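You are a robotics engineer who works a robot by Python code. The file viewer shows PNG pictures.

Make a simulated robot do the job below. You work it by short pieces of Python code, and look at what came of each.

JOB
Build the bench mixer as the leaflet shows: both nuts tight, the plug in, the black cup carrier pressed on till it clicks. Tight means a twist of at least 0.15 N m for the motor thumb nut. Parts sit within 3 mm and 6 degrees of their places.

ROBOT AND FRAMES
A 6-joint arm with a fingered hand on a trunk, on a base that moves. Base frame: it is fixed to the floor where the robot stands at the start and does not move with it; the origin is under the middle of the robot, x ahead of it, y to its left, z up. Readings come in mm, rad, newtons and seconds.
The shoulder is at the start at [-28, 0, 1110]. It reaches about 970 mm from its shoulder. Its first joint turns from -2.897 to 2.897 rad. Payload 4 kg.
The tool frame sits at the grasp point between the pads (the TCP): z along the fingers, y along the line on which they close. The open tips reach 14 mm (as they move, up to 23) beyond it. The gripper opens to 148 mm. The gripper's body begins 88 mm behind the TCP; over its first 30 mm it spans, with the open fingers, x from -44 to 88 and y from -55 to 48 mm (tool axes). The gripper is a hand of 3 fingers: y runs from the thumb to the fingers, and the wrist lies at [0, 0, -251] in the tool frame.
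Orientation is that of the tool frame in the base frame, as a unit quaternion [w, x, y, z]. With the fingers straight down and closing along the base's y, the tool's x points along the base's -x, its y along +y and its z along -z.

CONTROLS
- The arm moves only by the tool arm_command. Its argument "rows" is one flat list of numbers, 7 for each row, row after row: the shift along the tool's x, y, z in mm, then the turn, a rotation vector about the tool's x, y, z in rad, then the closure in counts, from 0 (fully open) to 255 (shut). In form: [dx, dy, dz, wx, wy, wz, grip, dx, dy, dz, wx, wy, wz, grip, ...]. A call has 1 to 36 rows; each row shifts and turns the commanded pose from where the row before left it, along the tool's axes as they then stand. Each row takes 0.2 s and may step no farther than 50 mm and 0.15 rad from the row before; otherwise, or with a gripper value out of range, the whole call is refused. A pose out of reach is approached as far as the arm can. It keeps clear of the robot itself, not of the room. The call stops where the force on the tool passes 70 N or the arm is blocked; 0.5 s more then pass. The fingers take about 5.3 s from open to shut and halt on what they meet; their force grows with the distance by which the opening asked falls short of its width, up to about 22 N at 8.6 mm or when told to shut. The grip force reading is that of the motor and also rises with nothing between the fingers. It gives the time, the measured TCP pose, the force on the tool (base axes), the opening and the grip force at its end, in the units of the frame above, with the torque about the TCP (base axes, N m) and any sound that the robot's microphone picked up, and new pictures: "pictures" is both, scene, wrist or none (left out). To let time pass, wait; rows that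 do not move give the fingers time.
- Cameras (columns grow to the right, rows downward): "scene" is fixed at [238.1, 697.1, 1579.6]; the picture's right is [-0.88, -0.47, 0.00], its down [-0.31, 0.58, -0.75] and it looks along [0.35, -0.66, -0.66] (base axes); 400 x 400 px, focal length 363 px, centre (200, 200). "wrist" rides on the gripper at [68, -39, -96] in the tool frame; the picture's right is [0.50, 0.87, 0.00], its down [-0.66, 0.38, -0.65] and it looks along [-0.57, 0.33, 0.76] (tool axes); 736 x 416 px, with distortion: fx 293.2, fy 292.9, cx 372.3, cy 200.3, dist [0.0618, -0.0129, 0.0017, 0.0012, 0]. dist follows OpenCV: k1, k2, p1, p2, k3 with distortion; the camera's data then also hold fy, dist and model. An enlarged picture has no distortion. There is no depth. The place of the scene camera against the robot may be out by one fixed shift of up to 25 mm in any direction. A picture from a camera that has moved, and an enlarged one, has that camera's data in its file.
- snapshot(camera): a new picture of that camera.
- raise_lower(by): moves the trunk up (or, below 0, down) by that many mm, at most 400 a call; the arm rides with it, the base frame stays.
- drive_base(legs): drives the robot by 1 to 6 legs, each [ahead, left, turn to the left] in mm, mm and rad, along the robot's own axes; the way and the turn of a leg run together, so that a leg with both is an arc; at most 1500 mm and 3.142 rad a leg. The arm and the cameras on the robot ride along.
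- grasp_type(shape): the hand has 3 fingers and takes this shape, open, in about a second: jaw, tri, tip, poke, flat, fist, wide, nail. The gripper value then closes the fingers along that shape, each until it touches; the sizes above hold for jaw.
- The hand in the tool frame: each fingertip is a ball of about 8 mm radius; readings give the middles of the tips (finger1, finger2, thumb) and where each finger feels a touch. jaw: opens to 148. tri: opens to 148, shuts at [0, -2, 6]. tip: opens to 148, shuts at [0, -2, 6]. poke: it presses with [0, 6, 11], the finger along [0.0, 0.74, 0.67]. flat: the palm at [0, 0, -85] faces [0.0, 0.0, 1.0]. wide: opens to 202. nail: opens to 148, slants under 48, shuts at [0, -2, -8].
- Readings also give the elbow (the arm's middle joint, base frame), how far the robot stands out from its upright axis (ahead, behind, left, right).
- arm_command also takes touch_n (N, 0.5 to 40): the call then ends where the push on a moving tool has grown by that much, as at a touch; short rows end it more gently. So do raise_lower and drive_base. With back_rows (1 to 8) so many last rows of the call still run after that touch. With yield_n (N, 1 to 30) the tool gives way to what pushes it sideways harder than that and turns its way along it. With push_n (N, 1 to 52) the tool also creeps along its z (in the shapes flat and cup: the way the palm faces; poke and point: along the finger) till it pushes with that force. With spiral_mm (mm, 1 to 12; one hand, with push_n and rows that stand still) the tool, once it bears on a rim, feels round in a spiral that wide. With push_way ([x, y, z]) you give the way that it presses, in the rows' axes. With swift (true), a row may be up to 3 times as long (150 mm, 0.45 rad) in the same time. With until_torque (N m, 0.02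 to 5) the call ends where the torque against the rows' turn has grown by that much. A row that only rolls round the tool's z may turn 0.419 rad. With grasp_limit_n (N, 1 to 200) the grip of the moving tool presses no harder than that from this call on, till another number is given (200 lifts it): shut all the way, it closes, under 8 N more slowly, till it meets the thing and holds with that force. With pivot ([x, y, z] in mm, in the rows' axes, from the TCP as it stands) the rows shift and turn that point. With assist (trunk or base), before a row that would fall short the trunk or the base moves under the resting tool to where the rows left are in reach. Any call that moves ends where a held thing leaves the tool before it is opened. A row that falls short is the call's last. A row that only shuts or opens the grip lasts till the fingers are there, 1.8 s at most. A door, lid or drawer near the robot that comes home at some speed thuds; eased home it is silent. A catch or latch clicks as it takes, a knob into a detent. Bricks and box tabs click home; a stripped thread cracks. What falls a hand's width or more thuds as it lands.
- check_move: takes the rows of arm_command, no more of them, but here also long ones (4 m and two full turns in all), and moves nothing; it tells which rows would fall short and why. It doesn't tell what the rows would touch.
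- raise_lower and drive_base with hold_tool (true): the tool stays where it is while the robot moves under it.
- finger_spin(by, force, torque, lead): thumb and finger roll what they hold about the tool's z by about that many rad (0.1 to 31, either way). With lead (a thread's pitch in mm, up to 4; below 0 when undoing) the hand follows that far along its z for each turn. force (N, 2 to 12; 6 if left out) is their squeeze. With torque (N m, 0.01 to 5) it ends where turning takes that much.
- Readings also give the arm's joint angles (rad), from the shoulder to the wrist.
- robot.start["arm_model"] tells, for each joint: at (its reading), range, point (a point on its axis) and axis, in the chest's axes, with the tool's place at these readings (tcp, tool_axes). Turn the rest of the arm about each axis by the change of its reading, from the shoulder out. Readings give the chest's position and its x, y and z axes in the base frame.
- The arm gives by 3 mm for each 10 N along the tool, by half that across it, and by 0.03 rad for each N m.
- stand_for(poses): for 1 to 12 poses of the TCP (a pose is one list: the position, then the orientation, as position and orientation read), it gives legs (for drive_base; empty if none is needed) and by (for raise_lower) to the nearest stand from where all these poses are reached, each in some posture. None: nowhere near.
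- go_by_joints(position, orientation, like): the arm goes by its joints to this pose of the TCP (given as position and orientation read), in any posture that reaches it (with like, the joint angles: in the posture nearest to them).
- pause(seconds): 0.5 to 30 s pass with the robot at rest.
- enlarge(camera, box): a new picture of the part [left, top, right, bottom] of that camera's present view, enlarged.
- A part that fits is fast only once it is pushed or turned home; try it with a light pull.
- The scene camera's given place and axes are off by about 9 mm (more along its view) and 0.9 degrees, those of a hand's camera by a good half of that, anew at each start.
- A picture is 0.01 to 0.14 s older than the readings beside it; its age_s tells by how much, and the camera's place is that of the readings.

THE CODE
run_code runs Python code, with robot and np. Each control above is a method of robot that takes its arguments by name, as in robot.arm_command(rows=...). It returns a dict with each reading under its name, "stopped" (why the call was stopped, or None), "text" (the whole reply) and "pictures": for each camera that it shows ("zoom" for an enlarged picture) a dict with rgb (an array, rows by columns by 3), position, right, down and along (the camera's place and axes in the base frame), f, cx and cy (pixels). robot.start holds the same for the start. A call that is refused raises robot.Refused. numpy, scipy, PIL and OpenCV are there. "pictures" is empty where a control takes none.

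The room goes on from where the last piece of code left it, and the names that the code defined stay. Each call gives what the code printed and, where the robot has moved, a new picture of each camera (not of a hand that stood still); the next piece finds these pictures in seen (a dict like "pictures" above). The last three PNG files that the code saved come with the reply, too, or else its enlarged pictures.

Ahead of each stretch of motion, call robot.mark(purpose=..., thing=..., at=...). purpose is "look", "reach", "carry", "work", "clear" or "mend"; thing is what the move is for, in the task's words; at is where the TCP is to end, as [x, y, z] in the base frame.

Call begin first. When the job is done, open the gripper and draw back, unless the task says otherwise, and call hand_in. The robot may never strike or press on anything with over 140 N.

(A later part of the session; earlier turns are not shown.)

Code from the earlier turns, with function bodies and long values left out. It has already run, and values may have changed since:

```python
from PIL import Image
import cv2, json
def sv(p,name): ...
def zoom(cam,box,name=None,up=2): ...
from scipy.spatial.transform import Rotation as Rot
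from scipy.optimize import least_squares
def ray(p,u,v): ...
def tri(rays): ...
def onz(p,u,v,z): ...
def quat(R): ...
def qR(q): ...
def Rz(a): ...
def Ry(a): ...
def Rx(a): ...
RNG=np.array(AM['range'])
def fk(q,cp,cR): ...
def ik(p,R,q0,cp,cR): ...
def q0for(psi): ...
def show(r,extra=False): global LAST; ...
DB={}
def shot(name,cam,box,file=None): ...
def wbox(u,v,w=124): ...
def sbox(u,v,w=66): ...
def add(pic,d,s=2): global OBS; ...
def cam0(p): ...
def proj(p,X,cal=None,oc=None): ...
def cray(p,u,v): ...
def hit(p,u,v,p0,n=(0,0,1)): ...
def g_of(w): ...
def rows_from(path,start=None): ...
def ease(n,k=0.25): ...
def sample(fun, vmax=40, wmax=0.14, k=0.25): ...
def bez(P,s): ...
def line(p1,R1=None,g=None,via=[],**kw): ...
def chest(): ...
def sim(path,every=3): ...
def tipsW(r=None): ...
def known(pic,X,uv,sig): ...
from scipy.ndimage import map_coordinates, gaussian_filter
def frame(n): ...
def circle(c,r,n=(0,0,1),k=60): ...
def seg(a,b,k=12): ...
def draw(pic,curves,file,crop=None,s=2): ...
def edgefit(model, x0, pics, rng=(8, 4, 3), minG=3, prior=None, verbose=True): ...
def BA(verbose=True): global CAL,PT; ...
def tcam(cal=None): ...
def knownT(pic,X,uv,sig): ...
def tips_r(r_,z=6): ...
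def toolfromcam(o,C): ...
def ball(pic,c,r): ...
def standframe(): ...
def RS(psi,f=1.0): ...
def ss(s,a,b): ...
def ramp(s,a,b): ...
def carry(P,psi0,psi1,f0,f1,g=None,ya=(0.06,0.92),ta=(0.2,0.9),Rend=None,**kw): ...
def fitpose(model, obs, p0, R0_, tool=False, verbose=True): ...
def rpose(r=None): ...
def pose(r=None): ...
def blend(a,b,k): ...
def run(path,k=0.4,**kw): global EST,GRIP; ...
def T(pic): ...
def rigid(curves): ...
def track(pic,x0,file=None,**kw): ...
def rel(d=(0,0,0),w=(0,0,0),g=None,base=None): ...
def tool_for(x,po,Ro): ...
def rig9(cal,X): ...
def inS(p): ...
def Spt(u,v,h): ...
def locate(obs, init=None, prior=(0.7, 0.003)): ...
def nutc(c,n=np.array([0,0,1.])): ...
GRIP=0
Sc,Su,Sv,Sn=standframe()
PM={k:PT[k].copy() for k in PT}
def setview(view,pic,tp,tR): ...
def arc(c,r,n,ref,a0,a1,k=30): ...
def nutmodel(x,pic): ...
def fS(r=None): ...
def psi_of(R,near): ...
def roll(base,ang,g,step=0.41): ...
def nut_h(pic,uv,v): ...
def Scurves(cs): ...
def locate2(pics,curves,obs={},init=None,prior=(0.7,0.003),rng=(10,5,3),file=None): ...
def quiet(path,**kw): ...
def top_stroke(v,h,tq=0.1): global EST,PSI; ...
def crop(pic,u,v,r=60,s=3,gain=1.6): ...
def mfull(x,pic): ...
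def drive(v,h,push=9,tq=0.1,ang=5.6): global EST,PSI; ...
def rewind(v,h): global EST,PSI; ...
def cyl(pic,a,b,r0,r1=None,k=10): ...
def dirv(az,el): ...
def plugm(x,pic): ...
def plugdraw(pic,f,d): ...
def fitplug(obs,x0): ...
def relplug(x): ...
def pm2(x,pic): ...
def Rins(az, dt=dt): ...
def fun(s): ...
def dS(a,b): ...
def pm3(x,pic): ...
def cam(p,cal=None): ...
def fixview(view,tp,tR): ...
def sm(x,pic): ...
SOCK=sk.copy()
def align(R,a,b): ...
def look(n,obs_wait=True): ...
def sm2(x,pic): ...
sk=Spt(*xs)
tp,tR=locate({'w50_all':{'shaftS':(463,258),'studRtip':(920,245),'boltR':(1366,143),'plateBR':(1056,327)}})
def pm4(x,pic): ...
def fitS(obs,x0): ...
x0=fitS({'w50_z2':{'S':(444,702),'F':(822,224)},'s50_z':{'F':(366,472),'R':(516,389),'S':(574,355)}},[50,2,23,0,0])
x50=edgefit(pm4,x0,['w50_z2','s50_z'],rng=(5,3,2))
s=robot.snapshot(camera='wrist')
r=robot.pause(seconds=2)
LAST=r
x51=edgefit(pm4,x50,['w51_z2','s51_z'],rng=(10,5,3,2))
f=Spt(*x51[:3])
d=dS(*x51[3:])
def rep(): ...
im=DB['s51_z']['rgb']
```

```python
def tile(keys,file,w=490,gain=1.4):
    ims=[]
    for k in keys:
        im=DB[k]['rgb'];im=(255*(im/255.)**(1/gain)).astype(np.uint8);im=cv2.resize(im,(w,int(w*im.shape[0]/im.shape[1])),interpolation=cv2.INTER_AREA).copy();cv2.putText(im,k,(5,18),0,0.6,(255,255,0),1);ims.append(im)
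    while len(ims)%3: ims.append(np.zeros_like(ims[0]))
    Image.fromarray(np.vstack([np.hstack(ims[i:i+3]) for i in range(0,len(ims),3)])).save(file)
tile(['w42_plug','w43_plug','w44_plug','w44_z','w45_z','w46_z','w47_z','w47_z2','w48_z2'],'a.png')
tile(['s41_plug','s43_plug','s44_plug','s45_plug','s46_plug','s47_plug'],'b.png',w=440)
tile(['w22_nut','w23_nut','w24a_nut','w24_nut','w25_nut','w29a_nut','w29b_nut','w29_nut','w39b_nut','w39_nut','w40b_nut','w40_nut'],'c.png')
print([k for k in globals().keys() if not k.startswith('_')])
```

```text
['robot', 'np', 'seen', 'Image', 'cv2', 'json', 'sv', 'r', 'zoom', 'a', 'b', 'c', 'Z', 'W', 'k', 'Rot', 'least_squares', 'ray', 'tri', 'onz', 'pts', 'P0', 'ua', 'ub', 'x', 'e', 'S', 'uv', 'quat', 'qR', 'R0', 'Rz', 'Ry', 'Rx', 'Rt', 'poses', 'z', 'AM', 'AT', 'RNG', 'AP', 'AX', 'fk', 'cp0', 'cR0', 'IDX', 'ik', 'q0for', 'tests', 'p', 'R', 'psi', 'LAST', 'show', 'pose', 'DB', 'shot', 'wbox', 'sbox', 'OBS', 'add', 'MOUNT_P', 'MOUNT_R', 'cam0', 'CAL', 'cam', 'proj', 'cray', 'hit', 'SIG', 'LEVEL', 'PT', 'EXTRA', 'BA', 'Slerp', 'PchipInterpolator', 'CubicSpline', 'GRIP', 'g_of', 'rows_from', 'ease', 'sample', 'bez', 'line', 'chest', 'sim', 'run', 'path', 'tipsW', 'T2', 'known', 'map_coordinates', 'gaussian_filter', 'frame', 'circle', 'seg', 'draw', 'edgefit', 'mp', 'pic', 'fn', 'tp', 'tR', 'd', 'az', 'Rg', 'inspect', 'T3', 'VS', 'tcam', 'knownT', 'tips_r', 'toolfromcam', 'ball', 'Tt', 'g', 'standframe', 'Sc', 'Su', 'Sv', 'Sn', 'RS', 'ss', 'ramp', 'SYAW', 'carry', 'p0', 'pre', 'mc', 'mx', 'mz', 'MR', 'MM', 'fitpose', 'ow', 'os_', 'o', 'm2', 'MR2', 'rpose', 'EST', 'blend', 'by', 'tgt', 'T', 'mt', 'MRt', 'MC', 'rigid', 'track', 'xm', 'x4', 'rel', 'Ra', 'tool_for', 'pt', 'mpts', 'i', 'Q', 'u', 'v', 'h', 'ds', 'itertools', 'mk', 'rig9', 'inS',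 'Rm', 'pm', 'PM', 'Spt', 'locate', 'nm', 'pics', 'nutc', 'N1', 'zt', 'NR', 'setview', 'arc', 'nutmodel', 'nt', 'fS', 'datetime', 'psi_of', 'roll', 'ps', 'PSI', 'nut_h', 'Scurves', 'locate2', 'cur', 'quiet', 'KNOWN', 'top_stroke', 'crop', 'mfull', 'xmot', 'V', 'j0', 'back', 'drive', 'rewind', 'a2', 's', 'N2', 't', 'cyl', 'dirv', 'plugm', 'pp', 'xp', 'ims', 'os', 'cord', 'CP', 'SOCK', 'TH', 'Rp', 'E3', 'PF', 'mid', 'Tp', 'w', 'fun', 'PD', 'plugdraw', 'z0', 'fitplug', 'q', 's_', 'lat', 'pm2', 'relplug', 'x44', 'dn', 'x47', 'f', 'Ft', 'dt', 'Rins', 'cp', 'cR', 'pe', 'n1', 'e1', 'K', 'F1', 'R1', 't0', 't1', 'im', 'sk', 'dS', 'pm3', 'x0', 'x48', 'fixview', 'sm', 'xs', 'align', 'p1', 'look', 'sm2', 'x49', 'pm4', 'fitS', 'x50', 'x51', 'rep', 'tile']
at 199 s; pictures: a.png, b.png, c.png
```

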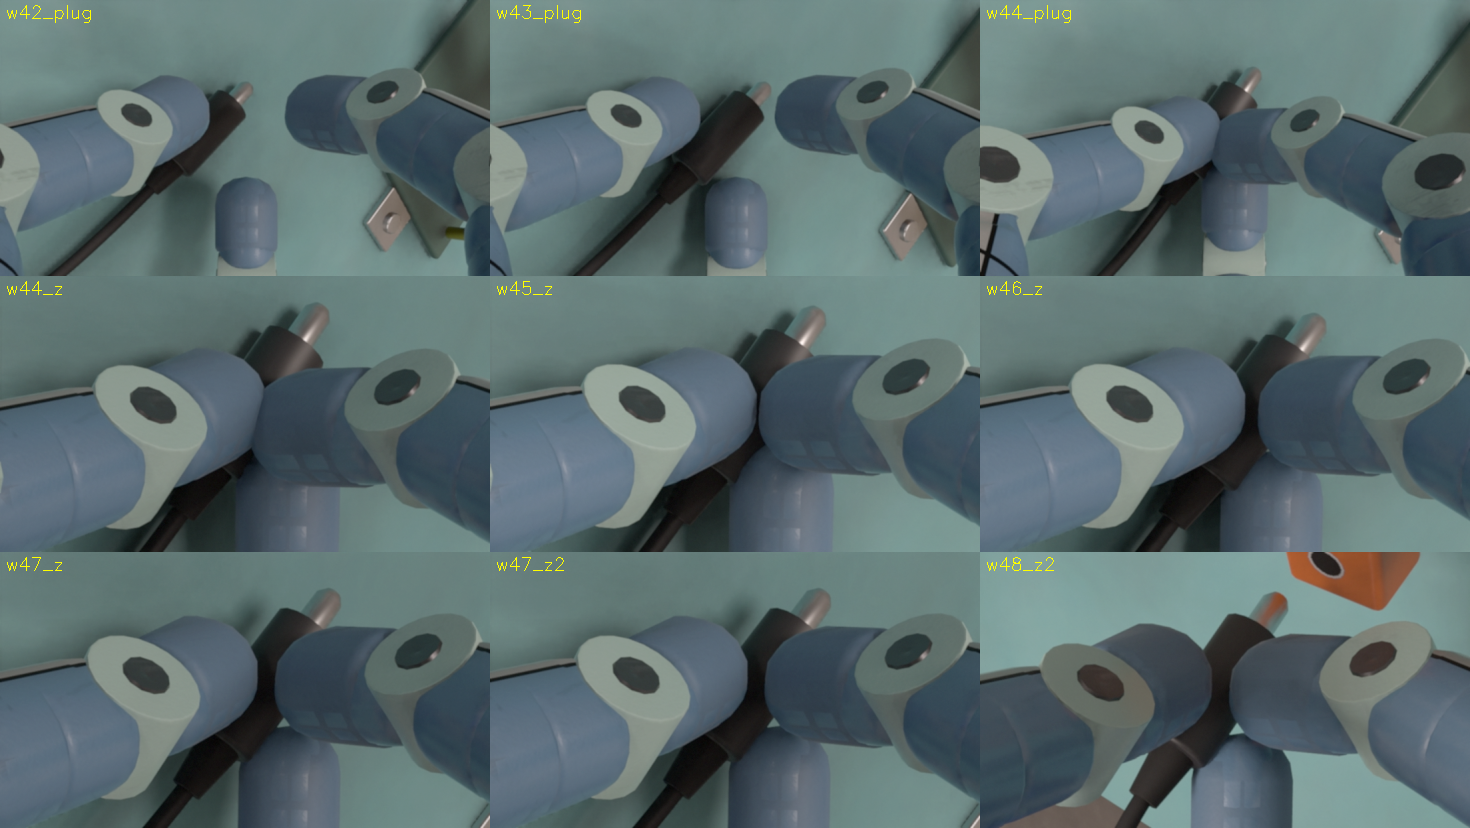

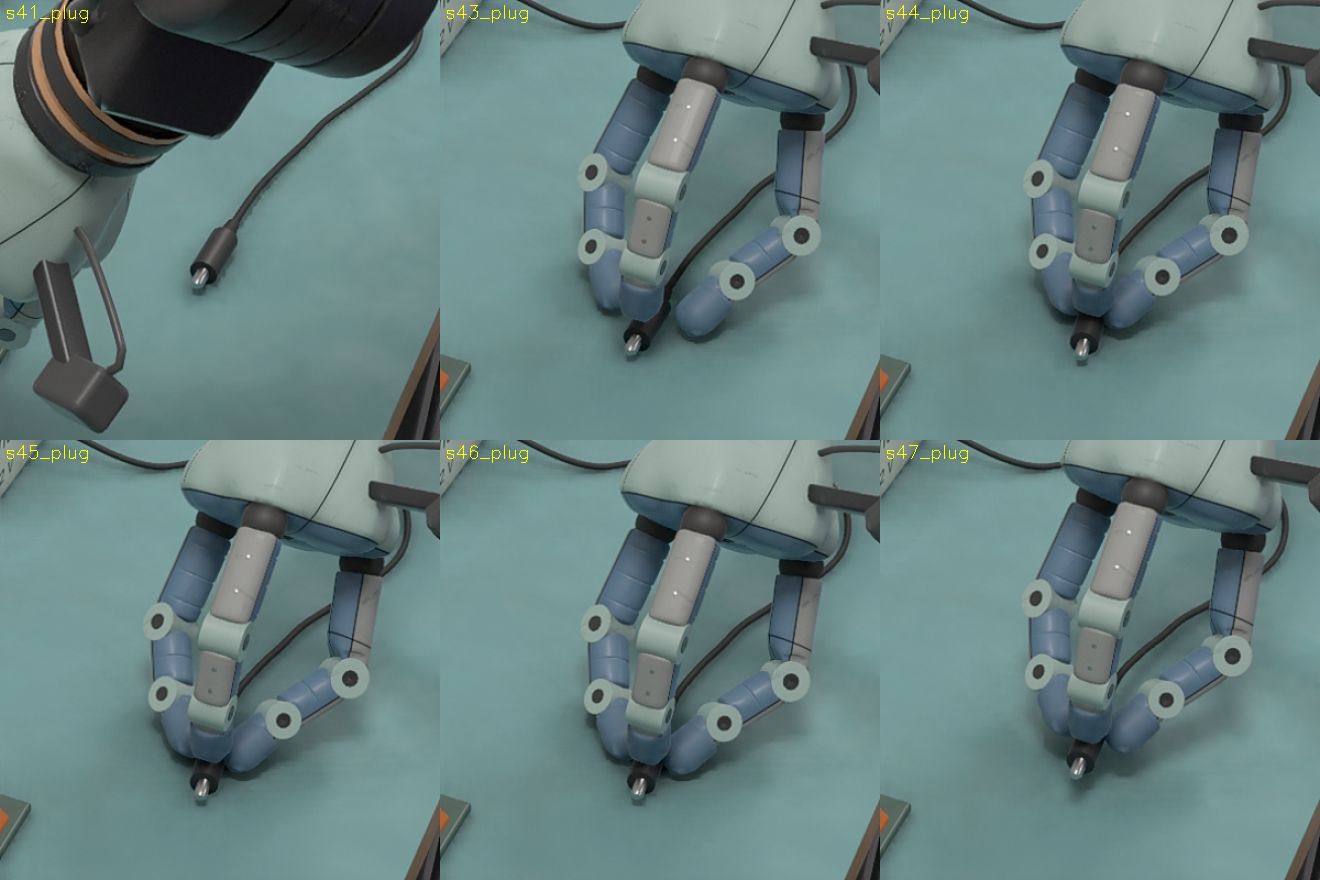

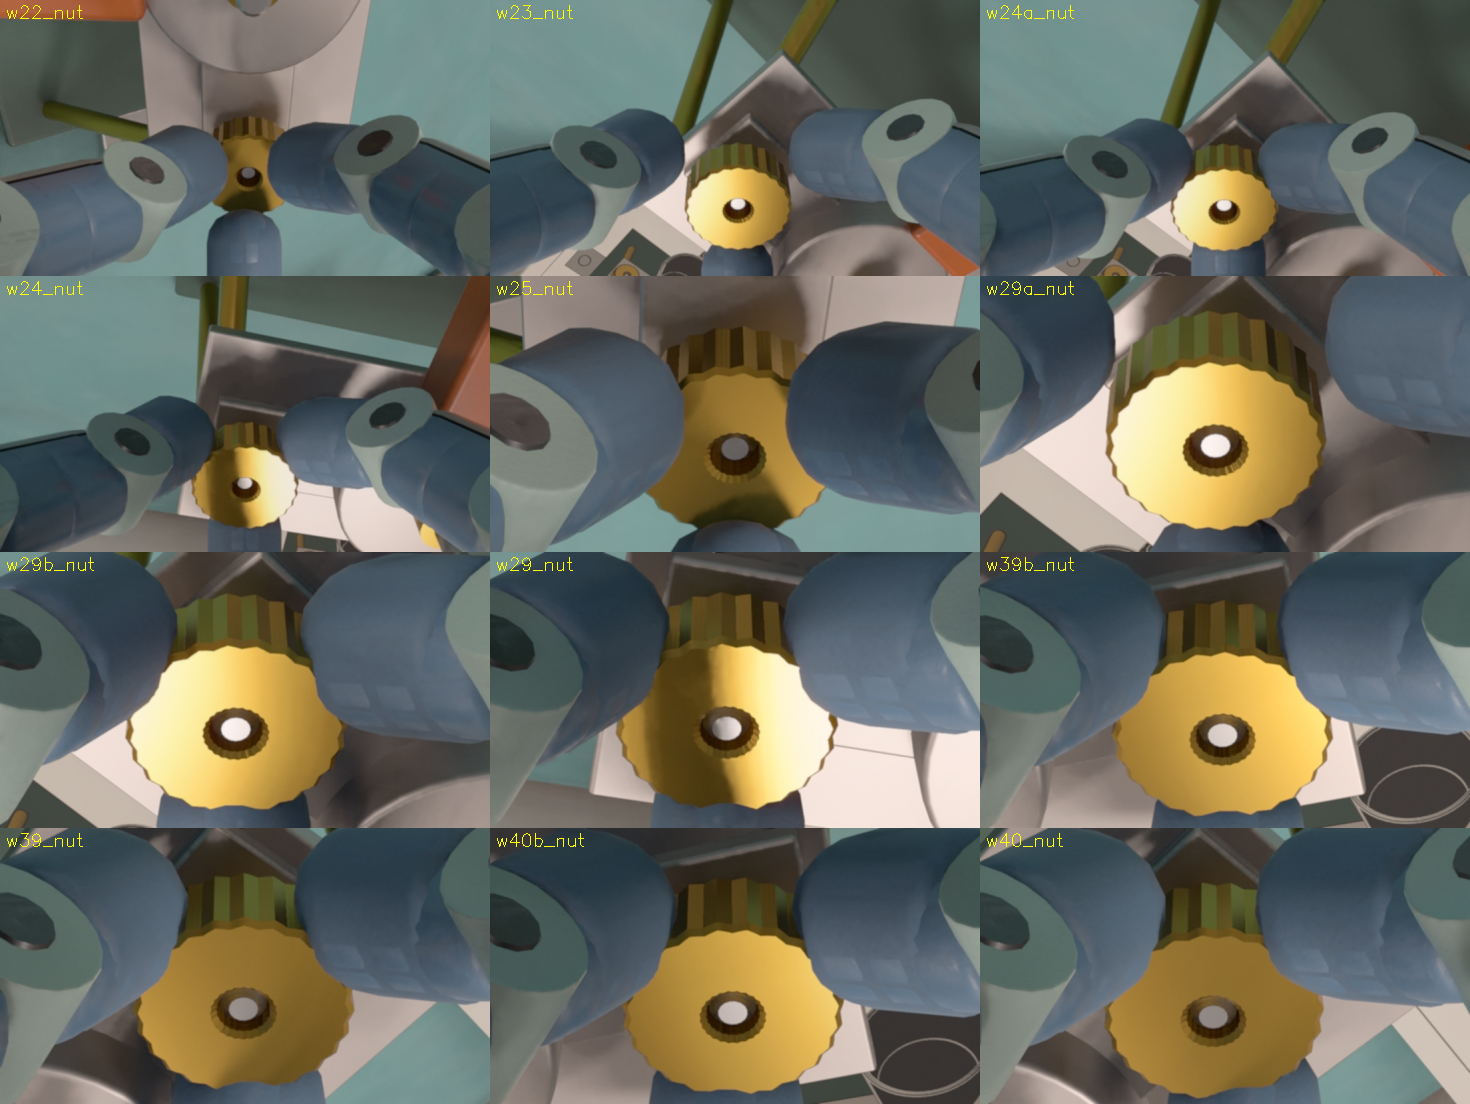

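```python
cp,cR=chest();print(RNG.round(2))
def Rax(al,az,psi):
    h=np.cos(np.radians(az))*Su+np.sin(np.radians(az))*Sv
    return Rot.from_rotvec(np.cross(Sn,h)*np.radians(al)).as_matrix()@RS(psi)
# present roll
best=min((Rot.from_matrix(Rax(46,az,ps).T@tR).magnitude(),az,ps) for az in range(-135,-110,2) for ps in range(-180,180,2));print(best)
q0=np.array(LAST['joint angles'])
for al,az in[(46,-124),(30,-124),(20,-124),(10,-124),(0,0),(10,180),(5,0),(10,0),(10,60),(10,90)]:
    R=Rax(al,az,best[2]);p=SOCK+22*Sn-R@np.array([0,0,5.]);q0,e,m=ik(p,R,q0,cp,cR);print(al,az,q0.round(2),e,m)
q0=np.array(LAST['joint angles'])
for al,az in[(60,-120),(90,-120),(90,-100),(90,-90)]:
    R=Rax(al,az,best[2]+az+124);p=SOCK+22*Sn-R@np.array([0,0,5.]);q0,e,m=ik(p,R,q0,cp,cR);print(al,az,q0.round(2),e,m)
tile(['w2_motor','w9_motor','w10_motor','s9_motor','s11_motor','s12_motor'][:3],'a.png')
```

```text
[[-2.86  2.86]
 [-1.47  2.06]
 [ 0.    0.  ]
 [ 0.03  2.57]
 [-2.86  2.86]
 [-2.01  2.01]
 [-3.    3.  ]]
(0.0183973447469939, -123, 142)
46 -124 [-0.1   0.29  0.    2.25  1.16  0.68  1.08] 0.0 0.32
30 -124 [-0.26  0.17  0.    2.38  1.41  0.32  0.97] 0.0 0.18
20 -124 [-0.39  0.14  0.    2.44  2.2   0.1   0.29] 0.0 0.13
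10 -124 [-0.53  0.15  0.    2.47  0.88 -0.22  1.74] 0.0 0.09
0 0 [-0.67  0.19  0.    2.48  1.19 -0.47  1.58] 0.0 0.09
10 180 [-0.61  0.18  0.    2.37  1.83 -0.32  0.89] 0.0 0.2
5 0 [-0.7   0.22  0.    2.52  1.02 -0.58  1.77] 0.0 0.04
10 0 [-0.73  0.26  0.    2.56  0.92 -0.72  1.92] 0.0 0.0
10 60 [-0.79  0.27  0.    2.44  1.37 -0.69  1.53] 0.0 0.12
10 90 [-0.77  0.26  0.    2.39  1.57 -0.63  1.31] 0.0 0.18
60 -120 [-0.    0.43  0.    2.14  1.13  0.97  0.91] 0.0 0.43
90 -120 [0.05 0.77 0.   1.78 0.98 1.52 0.94] 0.0 0.49
90 -100 [0.13 0.82 0.   1.96 1.26 1.55 0.  ] 0.0 0.45
90 -90 [ 0.15  0.86  0.    2.05  1.39  1.61 -0.47] 0.0 0.4
at 199 s; pictures: a.png
```

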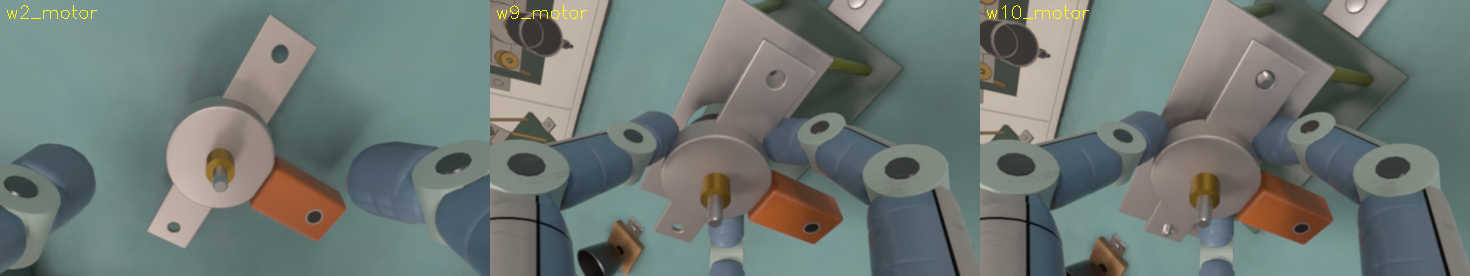

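```python
EST=(tp,tR)
Rg=Rax(0,0,105);pg=SOCK+23*Sn-Rg@np.array([0,0,5.])
robot.mark(purpose='mend',thing='plug',at=[float(v) for v in pg])
dl=1.0*Su-3.0*Sv-0.2*Sn
path=[(tp+dl*k,tR,GRIP) for k in(0.33,0.67,1.0)]+[(tp+dl,tR,g_of(26))]
r=quiet(path);print(r['text'])
shot('w52_z2','wrist',wbox(365,185,190));shot('s52_z','scene',sbox(223,200,30));fixview('w52',*pose())
def sv2(k,fn,g=1.4):
    im=DB[k]['rgb'];Image.fromarray((255*(im/255.)**(1/g)).astype(np.uint8)).resize((im.shape[1]*2,im.shape[0]*2),Image.BICUBIC).save(fn)
sv2('w52_z2','a.png');sv2('s52_z','b.png')
```

```text
t 200.3 S [ 44.7 -13.5  37.2] J7 1.061 w 25.4 gf 0.0 [-0.4 -0.4  0.6] [-0.024  0.02   0.032] []
time_s: 200.3
position: [520.3, 37.5, 938.6]
orientation: [-0.312, 0.93, -0.194, -0.029]
wrist_force: [0.0, -0.4, 0.7]
torque: [0.0, 0.02, 0.04]
gripper_width: 25.4
grasp_force: 0.0
shape: tip
fingertips: [[17.4, 10.2, 5.9], [-17.9, 11.5, 6.1], [0.5, -20.9, 6.0]]
joint angles: [-0.077, 0.295, 0.0, 2.238, 1.145, 0.684, 1.061]
elbow: [317.2, -127.1, 1432.1]
joints allow a turn about the tool's z of: [1.92, -4.014]
trunk travel left (down, up): [-261.0, 56.0]
robot x, y, heading: [151.0, -138.0, -0.002]
stands out: [469.0, 287.0, 348.0, 260.0]
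chest position: [92.9, -139.4, 1114.5]
chest axes: [[0.9894, 0.0, -0.1454], [0.0, 1.0, 0.0], [0.1454, 0.0, 0.9894]]
at 200 s; pictures: scene, wrist, a.png, b.png
```

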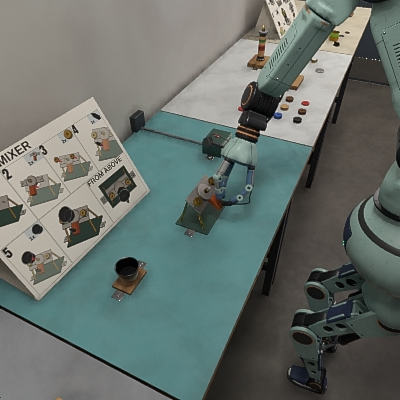

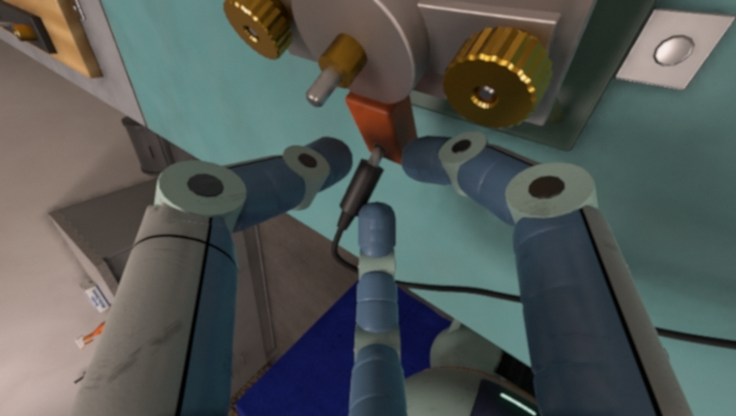

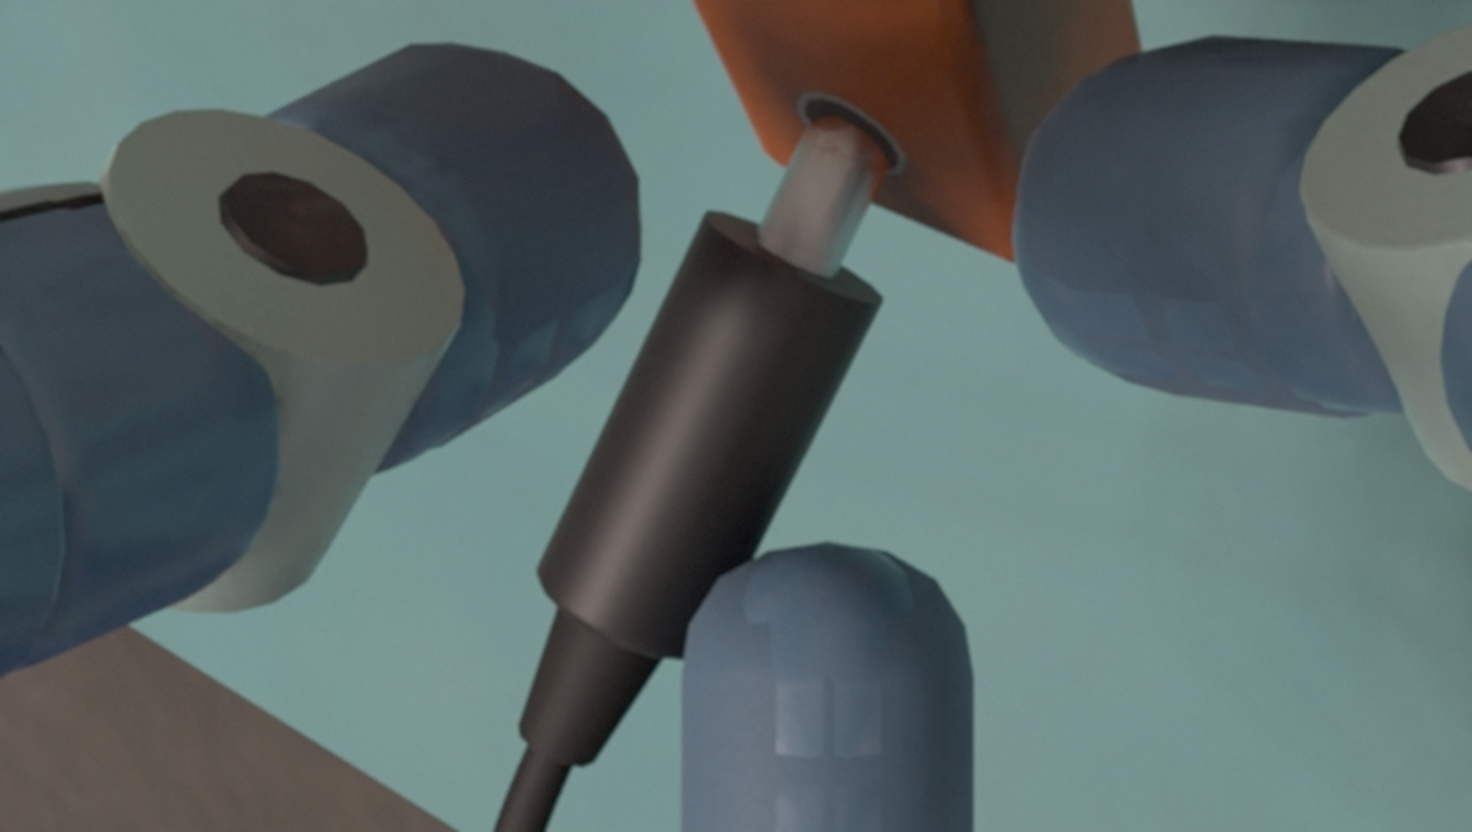

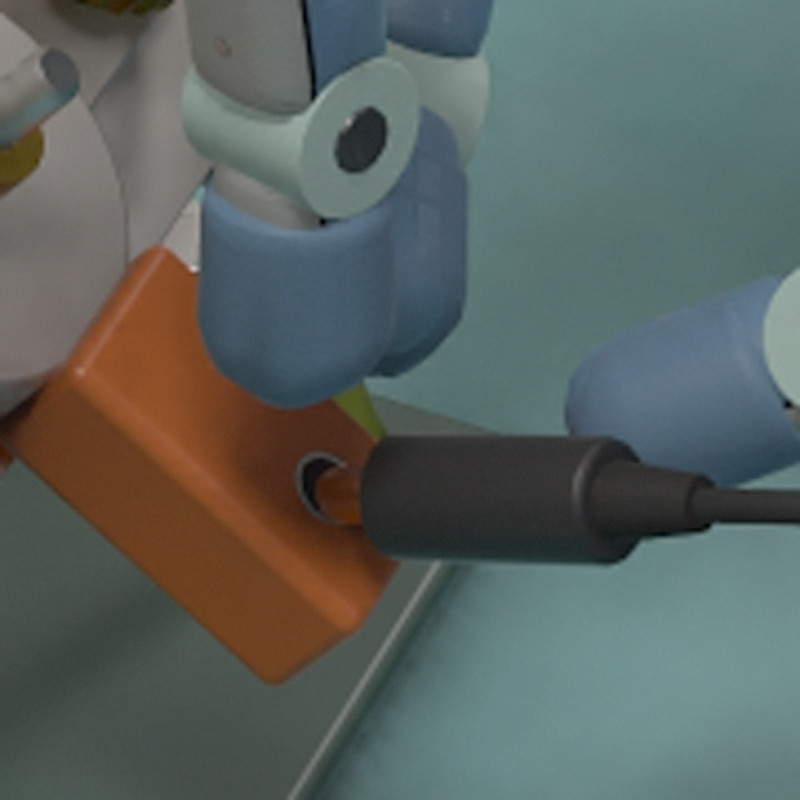

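```python
a=robot.snapshot(camera='wrist')['pictures']['wrist']['rgb'];Image.fromarray(a).resize((1472,832),Image.BICUBIC).save('a.png')
shot('s53_all','scene',sbox(235,200,120),'b.png');shot('s53_z','scene',sbox(228,205,50),'c.png');
```

```text
at 200 s; pictures: a.png, b.png, c.png
```

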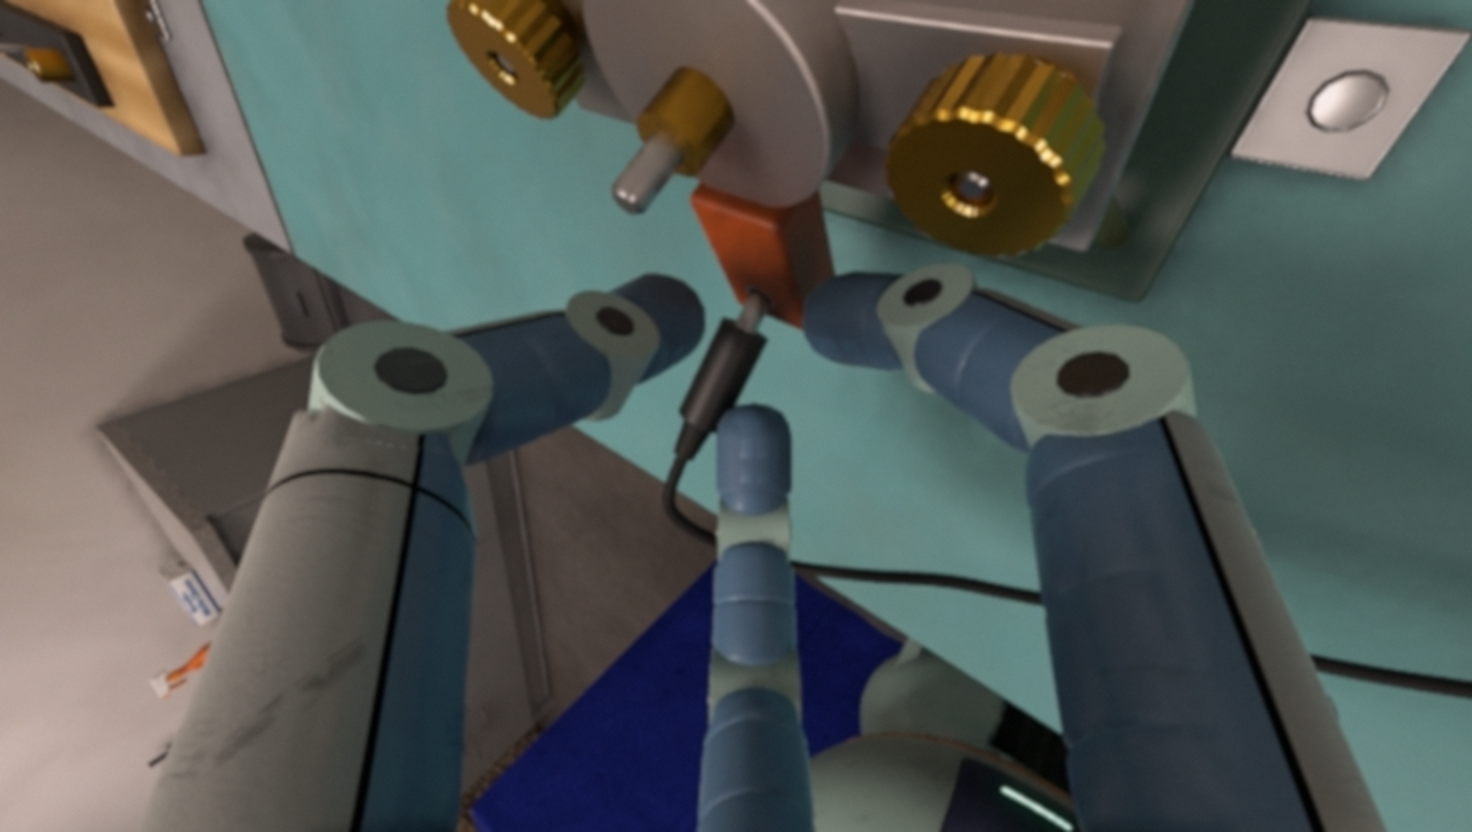

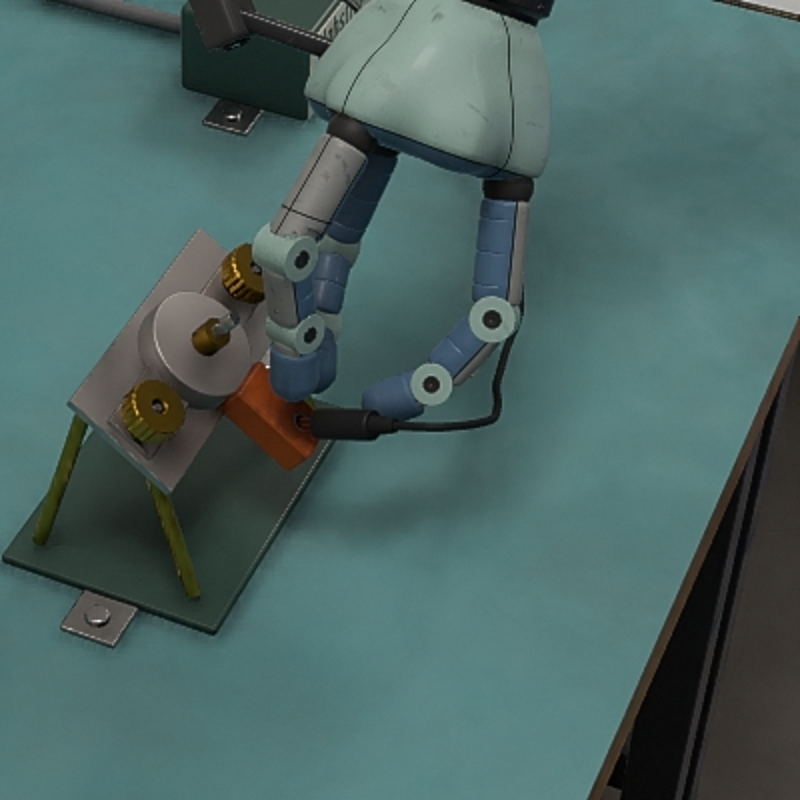

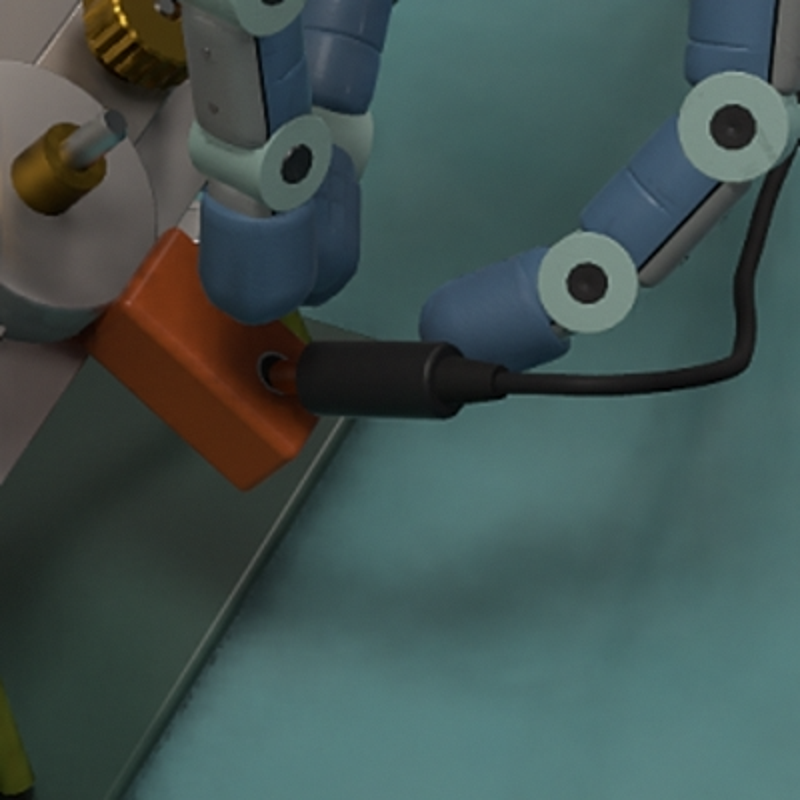

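```python
shot('w53_all','wrist',[150,0,720,322],'c.png');shot('w53_z2','wrist',wbox(365,185,190));shot('s53_z2','scene',sbox(226,203,30))
fixview('w53',*pose())
for k in['sockS','shaftS','studRtip','boltR','plateBR']: print(k,(proj('w53_all',PM[k])*2).round(0))
print(np.abs(gaussian_filter(DB['w53_z2']['rgb'].astype(float)-DB['w52_z2']['rgb'],(1.5,1.5,0))).max(), DB['w53_z2'].get('age_s'),DB['w52_z2'].get('age_s'),DB['s53_z2'].get('age_s'))
shot('w53_c','wrist',[300,170,736,416],'a.png');shot('s53_c','scene',sbox(245,170,100),'b.png');
```

```text
sockS [608. 378.]
shaftS [433. 249.]
studRtip [884. 232.]
boltR [1338.  137.]
plateBR [1027.  318.]
3.460989025863502 0.046 0.046 0.037
at 200 s; pictures: c.png, a.png, b.png
```

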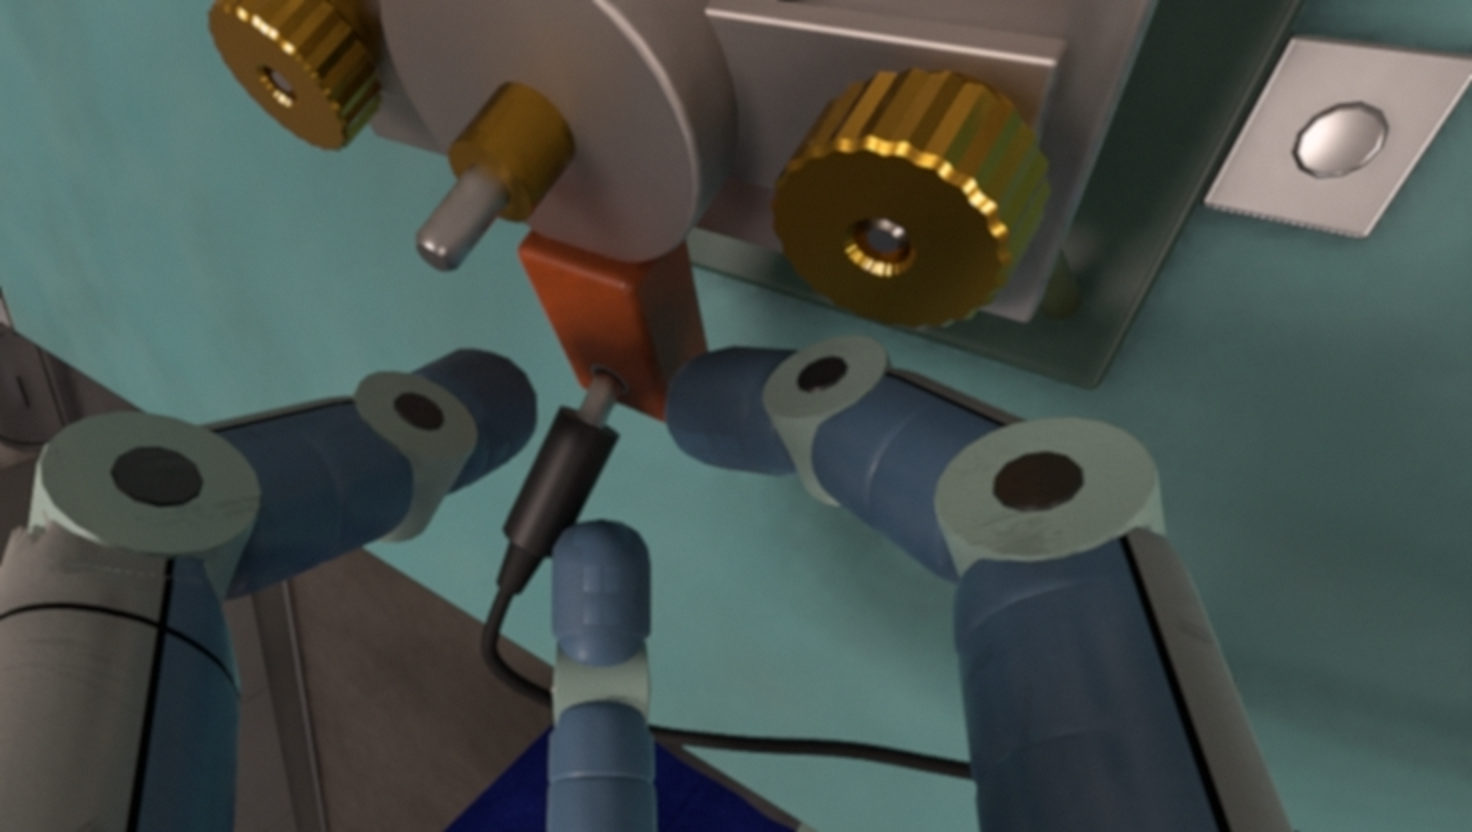

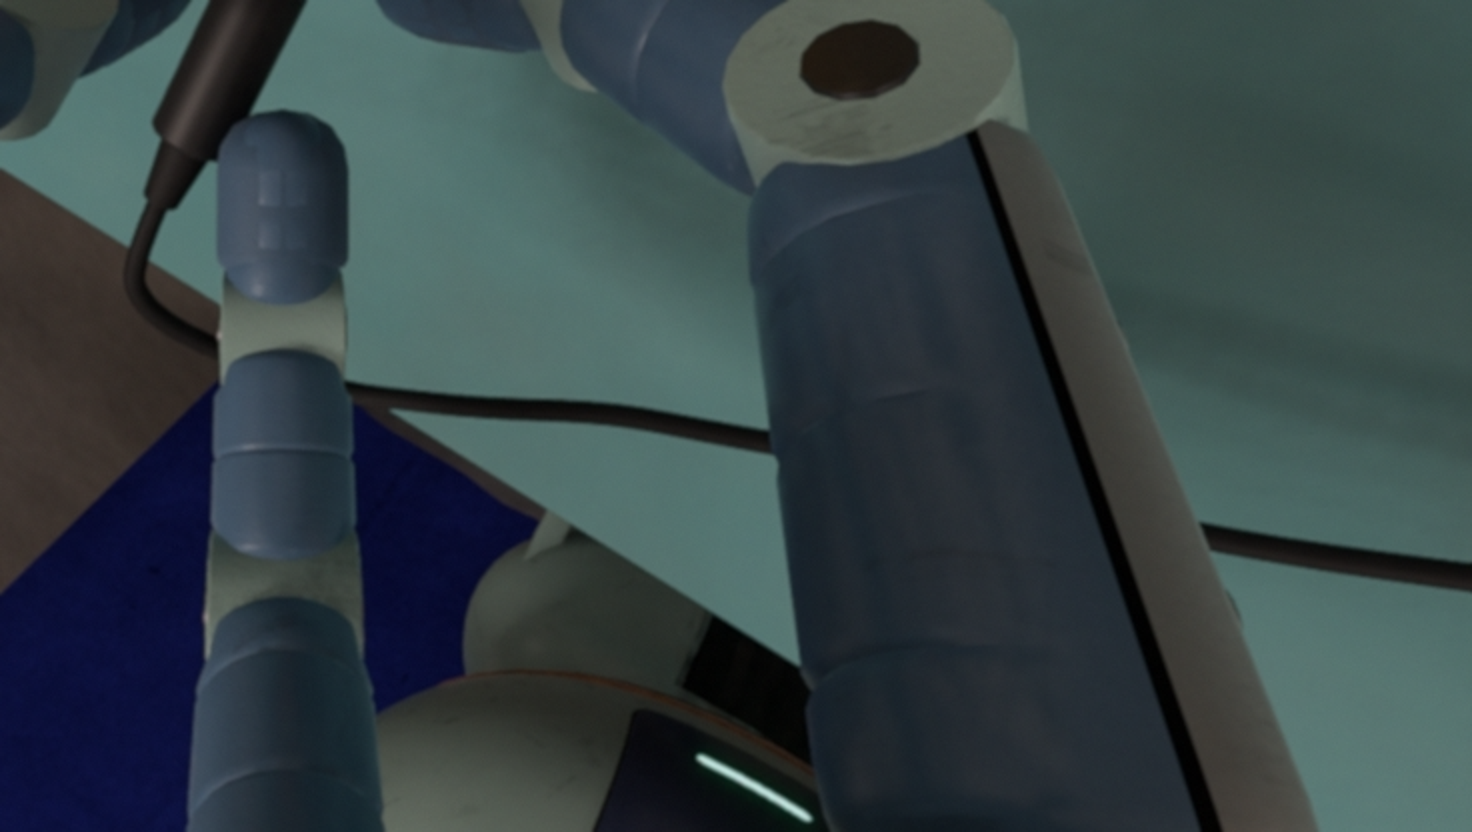

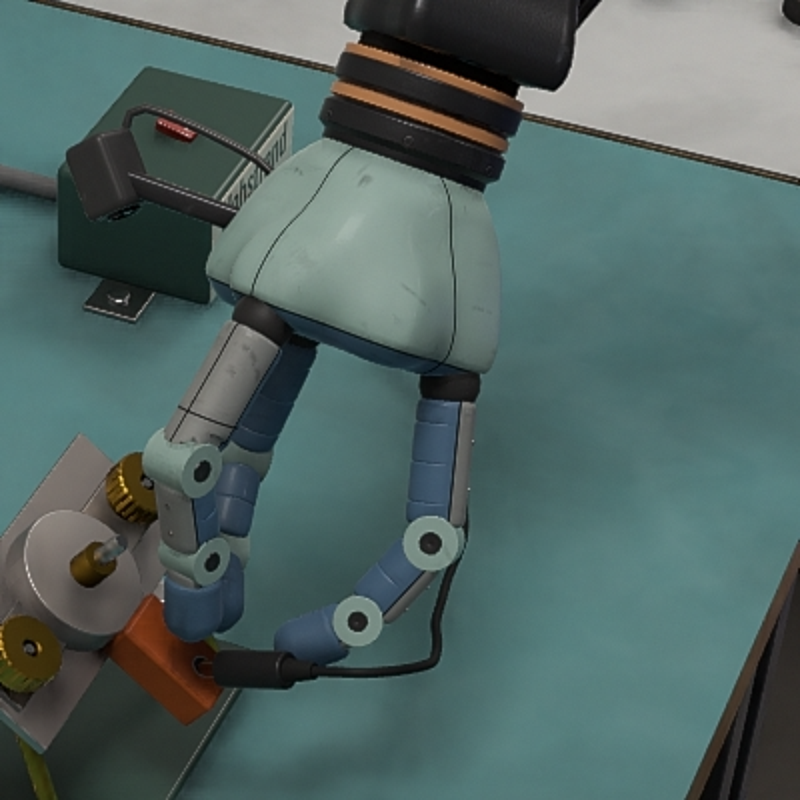

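```python
tp,tR=locate({'w53_all':{'shaftS':(435,252),'studRtip':(886,237),'boltR':(1341,139),'plateBR':(1029,322),'sockS':(609,381)}})
EST=(tp,tR);fixview('w53',tp,tR)
def pm5(x,pic):
    f=Spt(*x[:3]);d=dS(x[3],x[4]);ref=cam(DB[pic])[0]-f
    cs=cyl(pic,f-1*d,f-18*d,6.03,k=14)+cyl(pic,f-30*d,f-35.5*d,3.6,2.85)
    cs+=[arc(f,6.0,d,ref,-70,70,20)]
    return cs
x0=fitS({'w53_z2':{'S':(556,746),'F':(794,258),'R':(622,612)},'s52_z':{'F':(388,497),'R':(610,500),'S':(702,503)}},[55,2,23,-0.5,0])
x53=edgefit(pm5,x0,['w53_z2','s53_z2'],rng=(6,3,2))
f=Spt(*x53[:3]);d=dS(*x53[3:]);LAST.setdefault('touch',[]);rep();print(f,d)
draw('w53_z2',plugdraw('w53_z2',f,d)+[circle(sk,3.3,Sn)],'a.png');draw('s53_z2',plugdraw('s53_z2',f,d)+[circle(sk,3.3,Sn)],'b.png')
# cord
from scipy.interpolate import interp1d
sc=np.array([(320,671),(350,673),(390,672),(420,668),(435,660),(438,640),(436,620),(442,590),(452,560),(465,525),(468,500)],float)
si=interp1d(np.arange(len(sc)),sc,axis=0)(np.linspace(0,len(sc)-1,300))
CORD=[]
for w in[(152,215),(140,245),(134,275),(142,305),(170,330),(210,347),(350,392),(450,405),(600,413),(770,442)]:
    c=[tri([cray('w53_c',w[0]/2,w[1]/2),cray('s53_c',*(s/2))]) for s in si];j=int(np.argmin([k[1][0] for k in c]));CORD.append(c[j][0]);print(w,c[j][0].round(0),inS(c[j][0]).round(0),c[j][1])
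```

```text
loc [0.27 0.36 0.02] [0.8 0.8 0.5] [-0.2  0.2  0.3 -0.5 -0.2  0.4 -0.  -0.2  0.  -0.2  0.4  0.5  0.   0.3  0.3  0.2]
[ 0.2 -1.  -0.1 -3.  -0.9 -0.1  3.5 -1.   2.2 -0.1  0.5 -0.6]
fit [54.693  2.201 23.472 -0.551 -0.133] n 131 med 0.31 inl 0.86
tip [50.521  1.193 15.904] sock [50.269  0.993 16.866] angle 29.561014665741965
in tool [-2.29  -0.289 23.271] [ 0.936 -0.035  0.35 ]
[ 42.1 -22.9  20. ] 12.0 11.2 23.0
[ 65.5 -10.6  43.4] -21.0 11.2 10.5
[32.4  5.8 38.4] -2.7 -20.5 17.4
[519.654  53.168 921.63 ] [ 0.9   -0.087 -0.428]
(152, 215) [484.  57. 939.] [73.  7. 58.] [0.0, 0.0]
(140, 245) [480.  57. 940.] [76.  7. 62.] [0.1, 0.1]
(134, 275) [475.  56. 942.] [79.  7. 66.] [0.1, 0.1]
(142, 305) [470.  54. 942.] [83.  5. 69.] [0.0, 0.0]
(170, 330) [466.  50. 940.] [88.  1. 70.] [0.1, 0.1]
(210, 347) [464.  44. 937.] [92. -5. 69.] [0.0, 0.0]
(350, 392) [459.  24. 926.] [102. -25.  63.] [0.0, 0.0]
(450, 405) [462.  10. 920.] [103. -39.  56.] [0.0, 0.0]
(600, 413) [470.  -9. 912.] [102. -59.  46.] [0.0, 0.0]
(770, 442) [476. -30. 906.] [102. -80.  38.] [0.1, 0.1]
at 200 s; pictures: a.png, b.png
```

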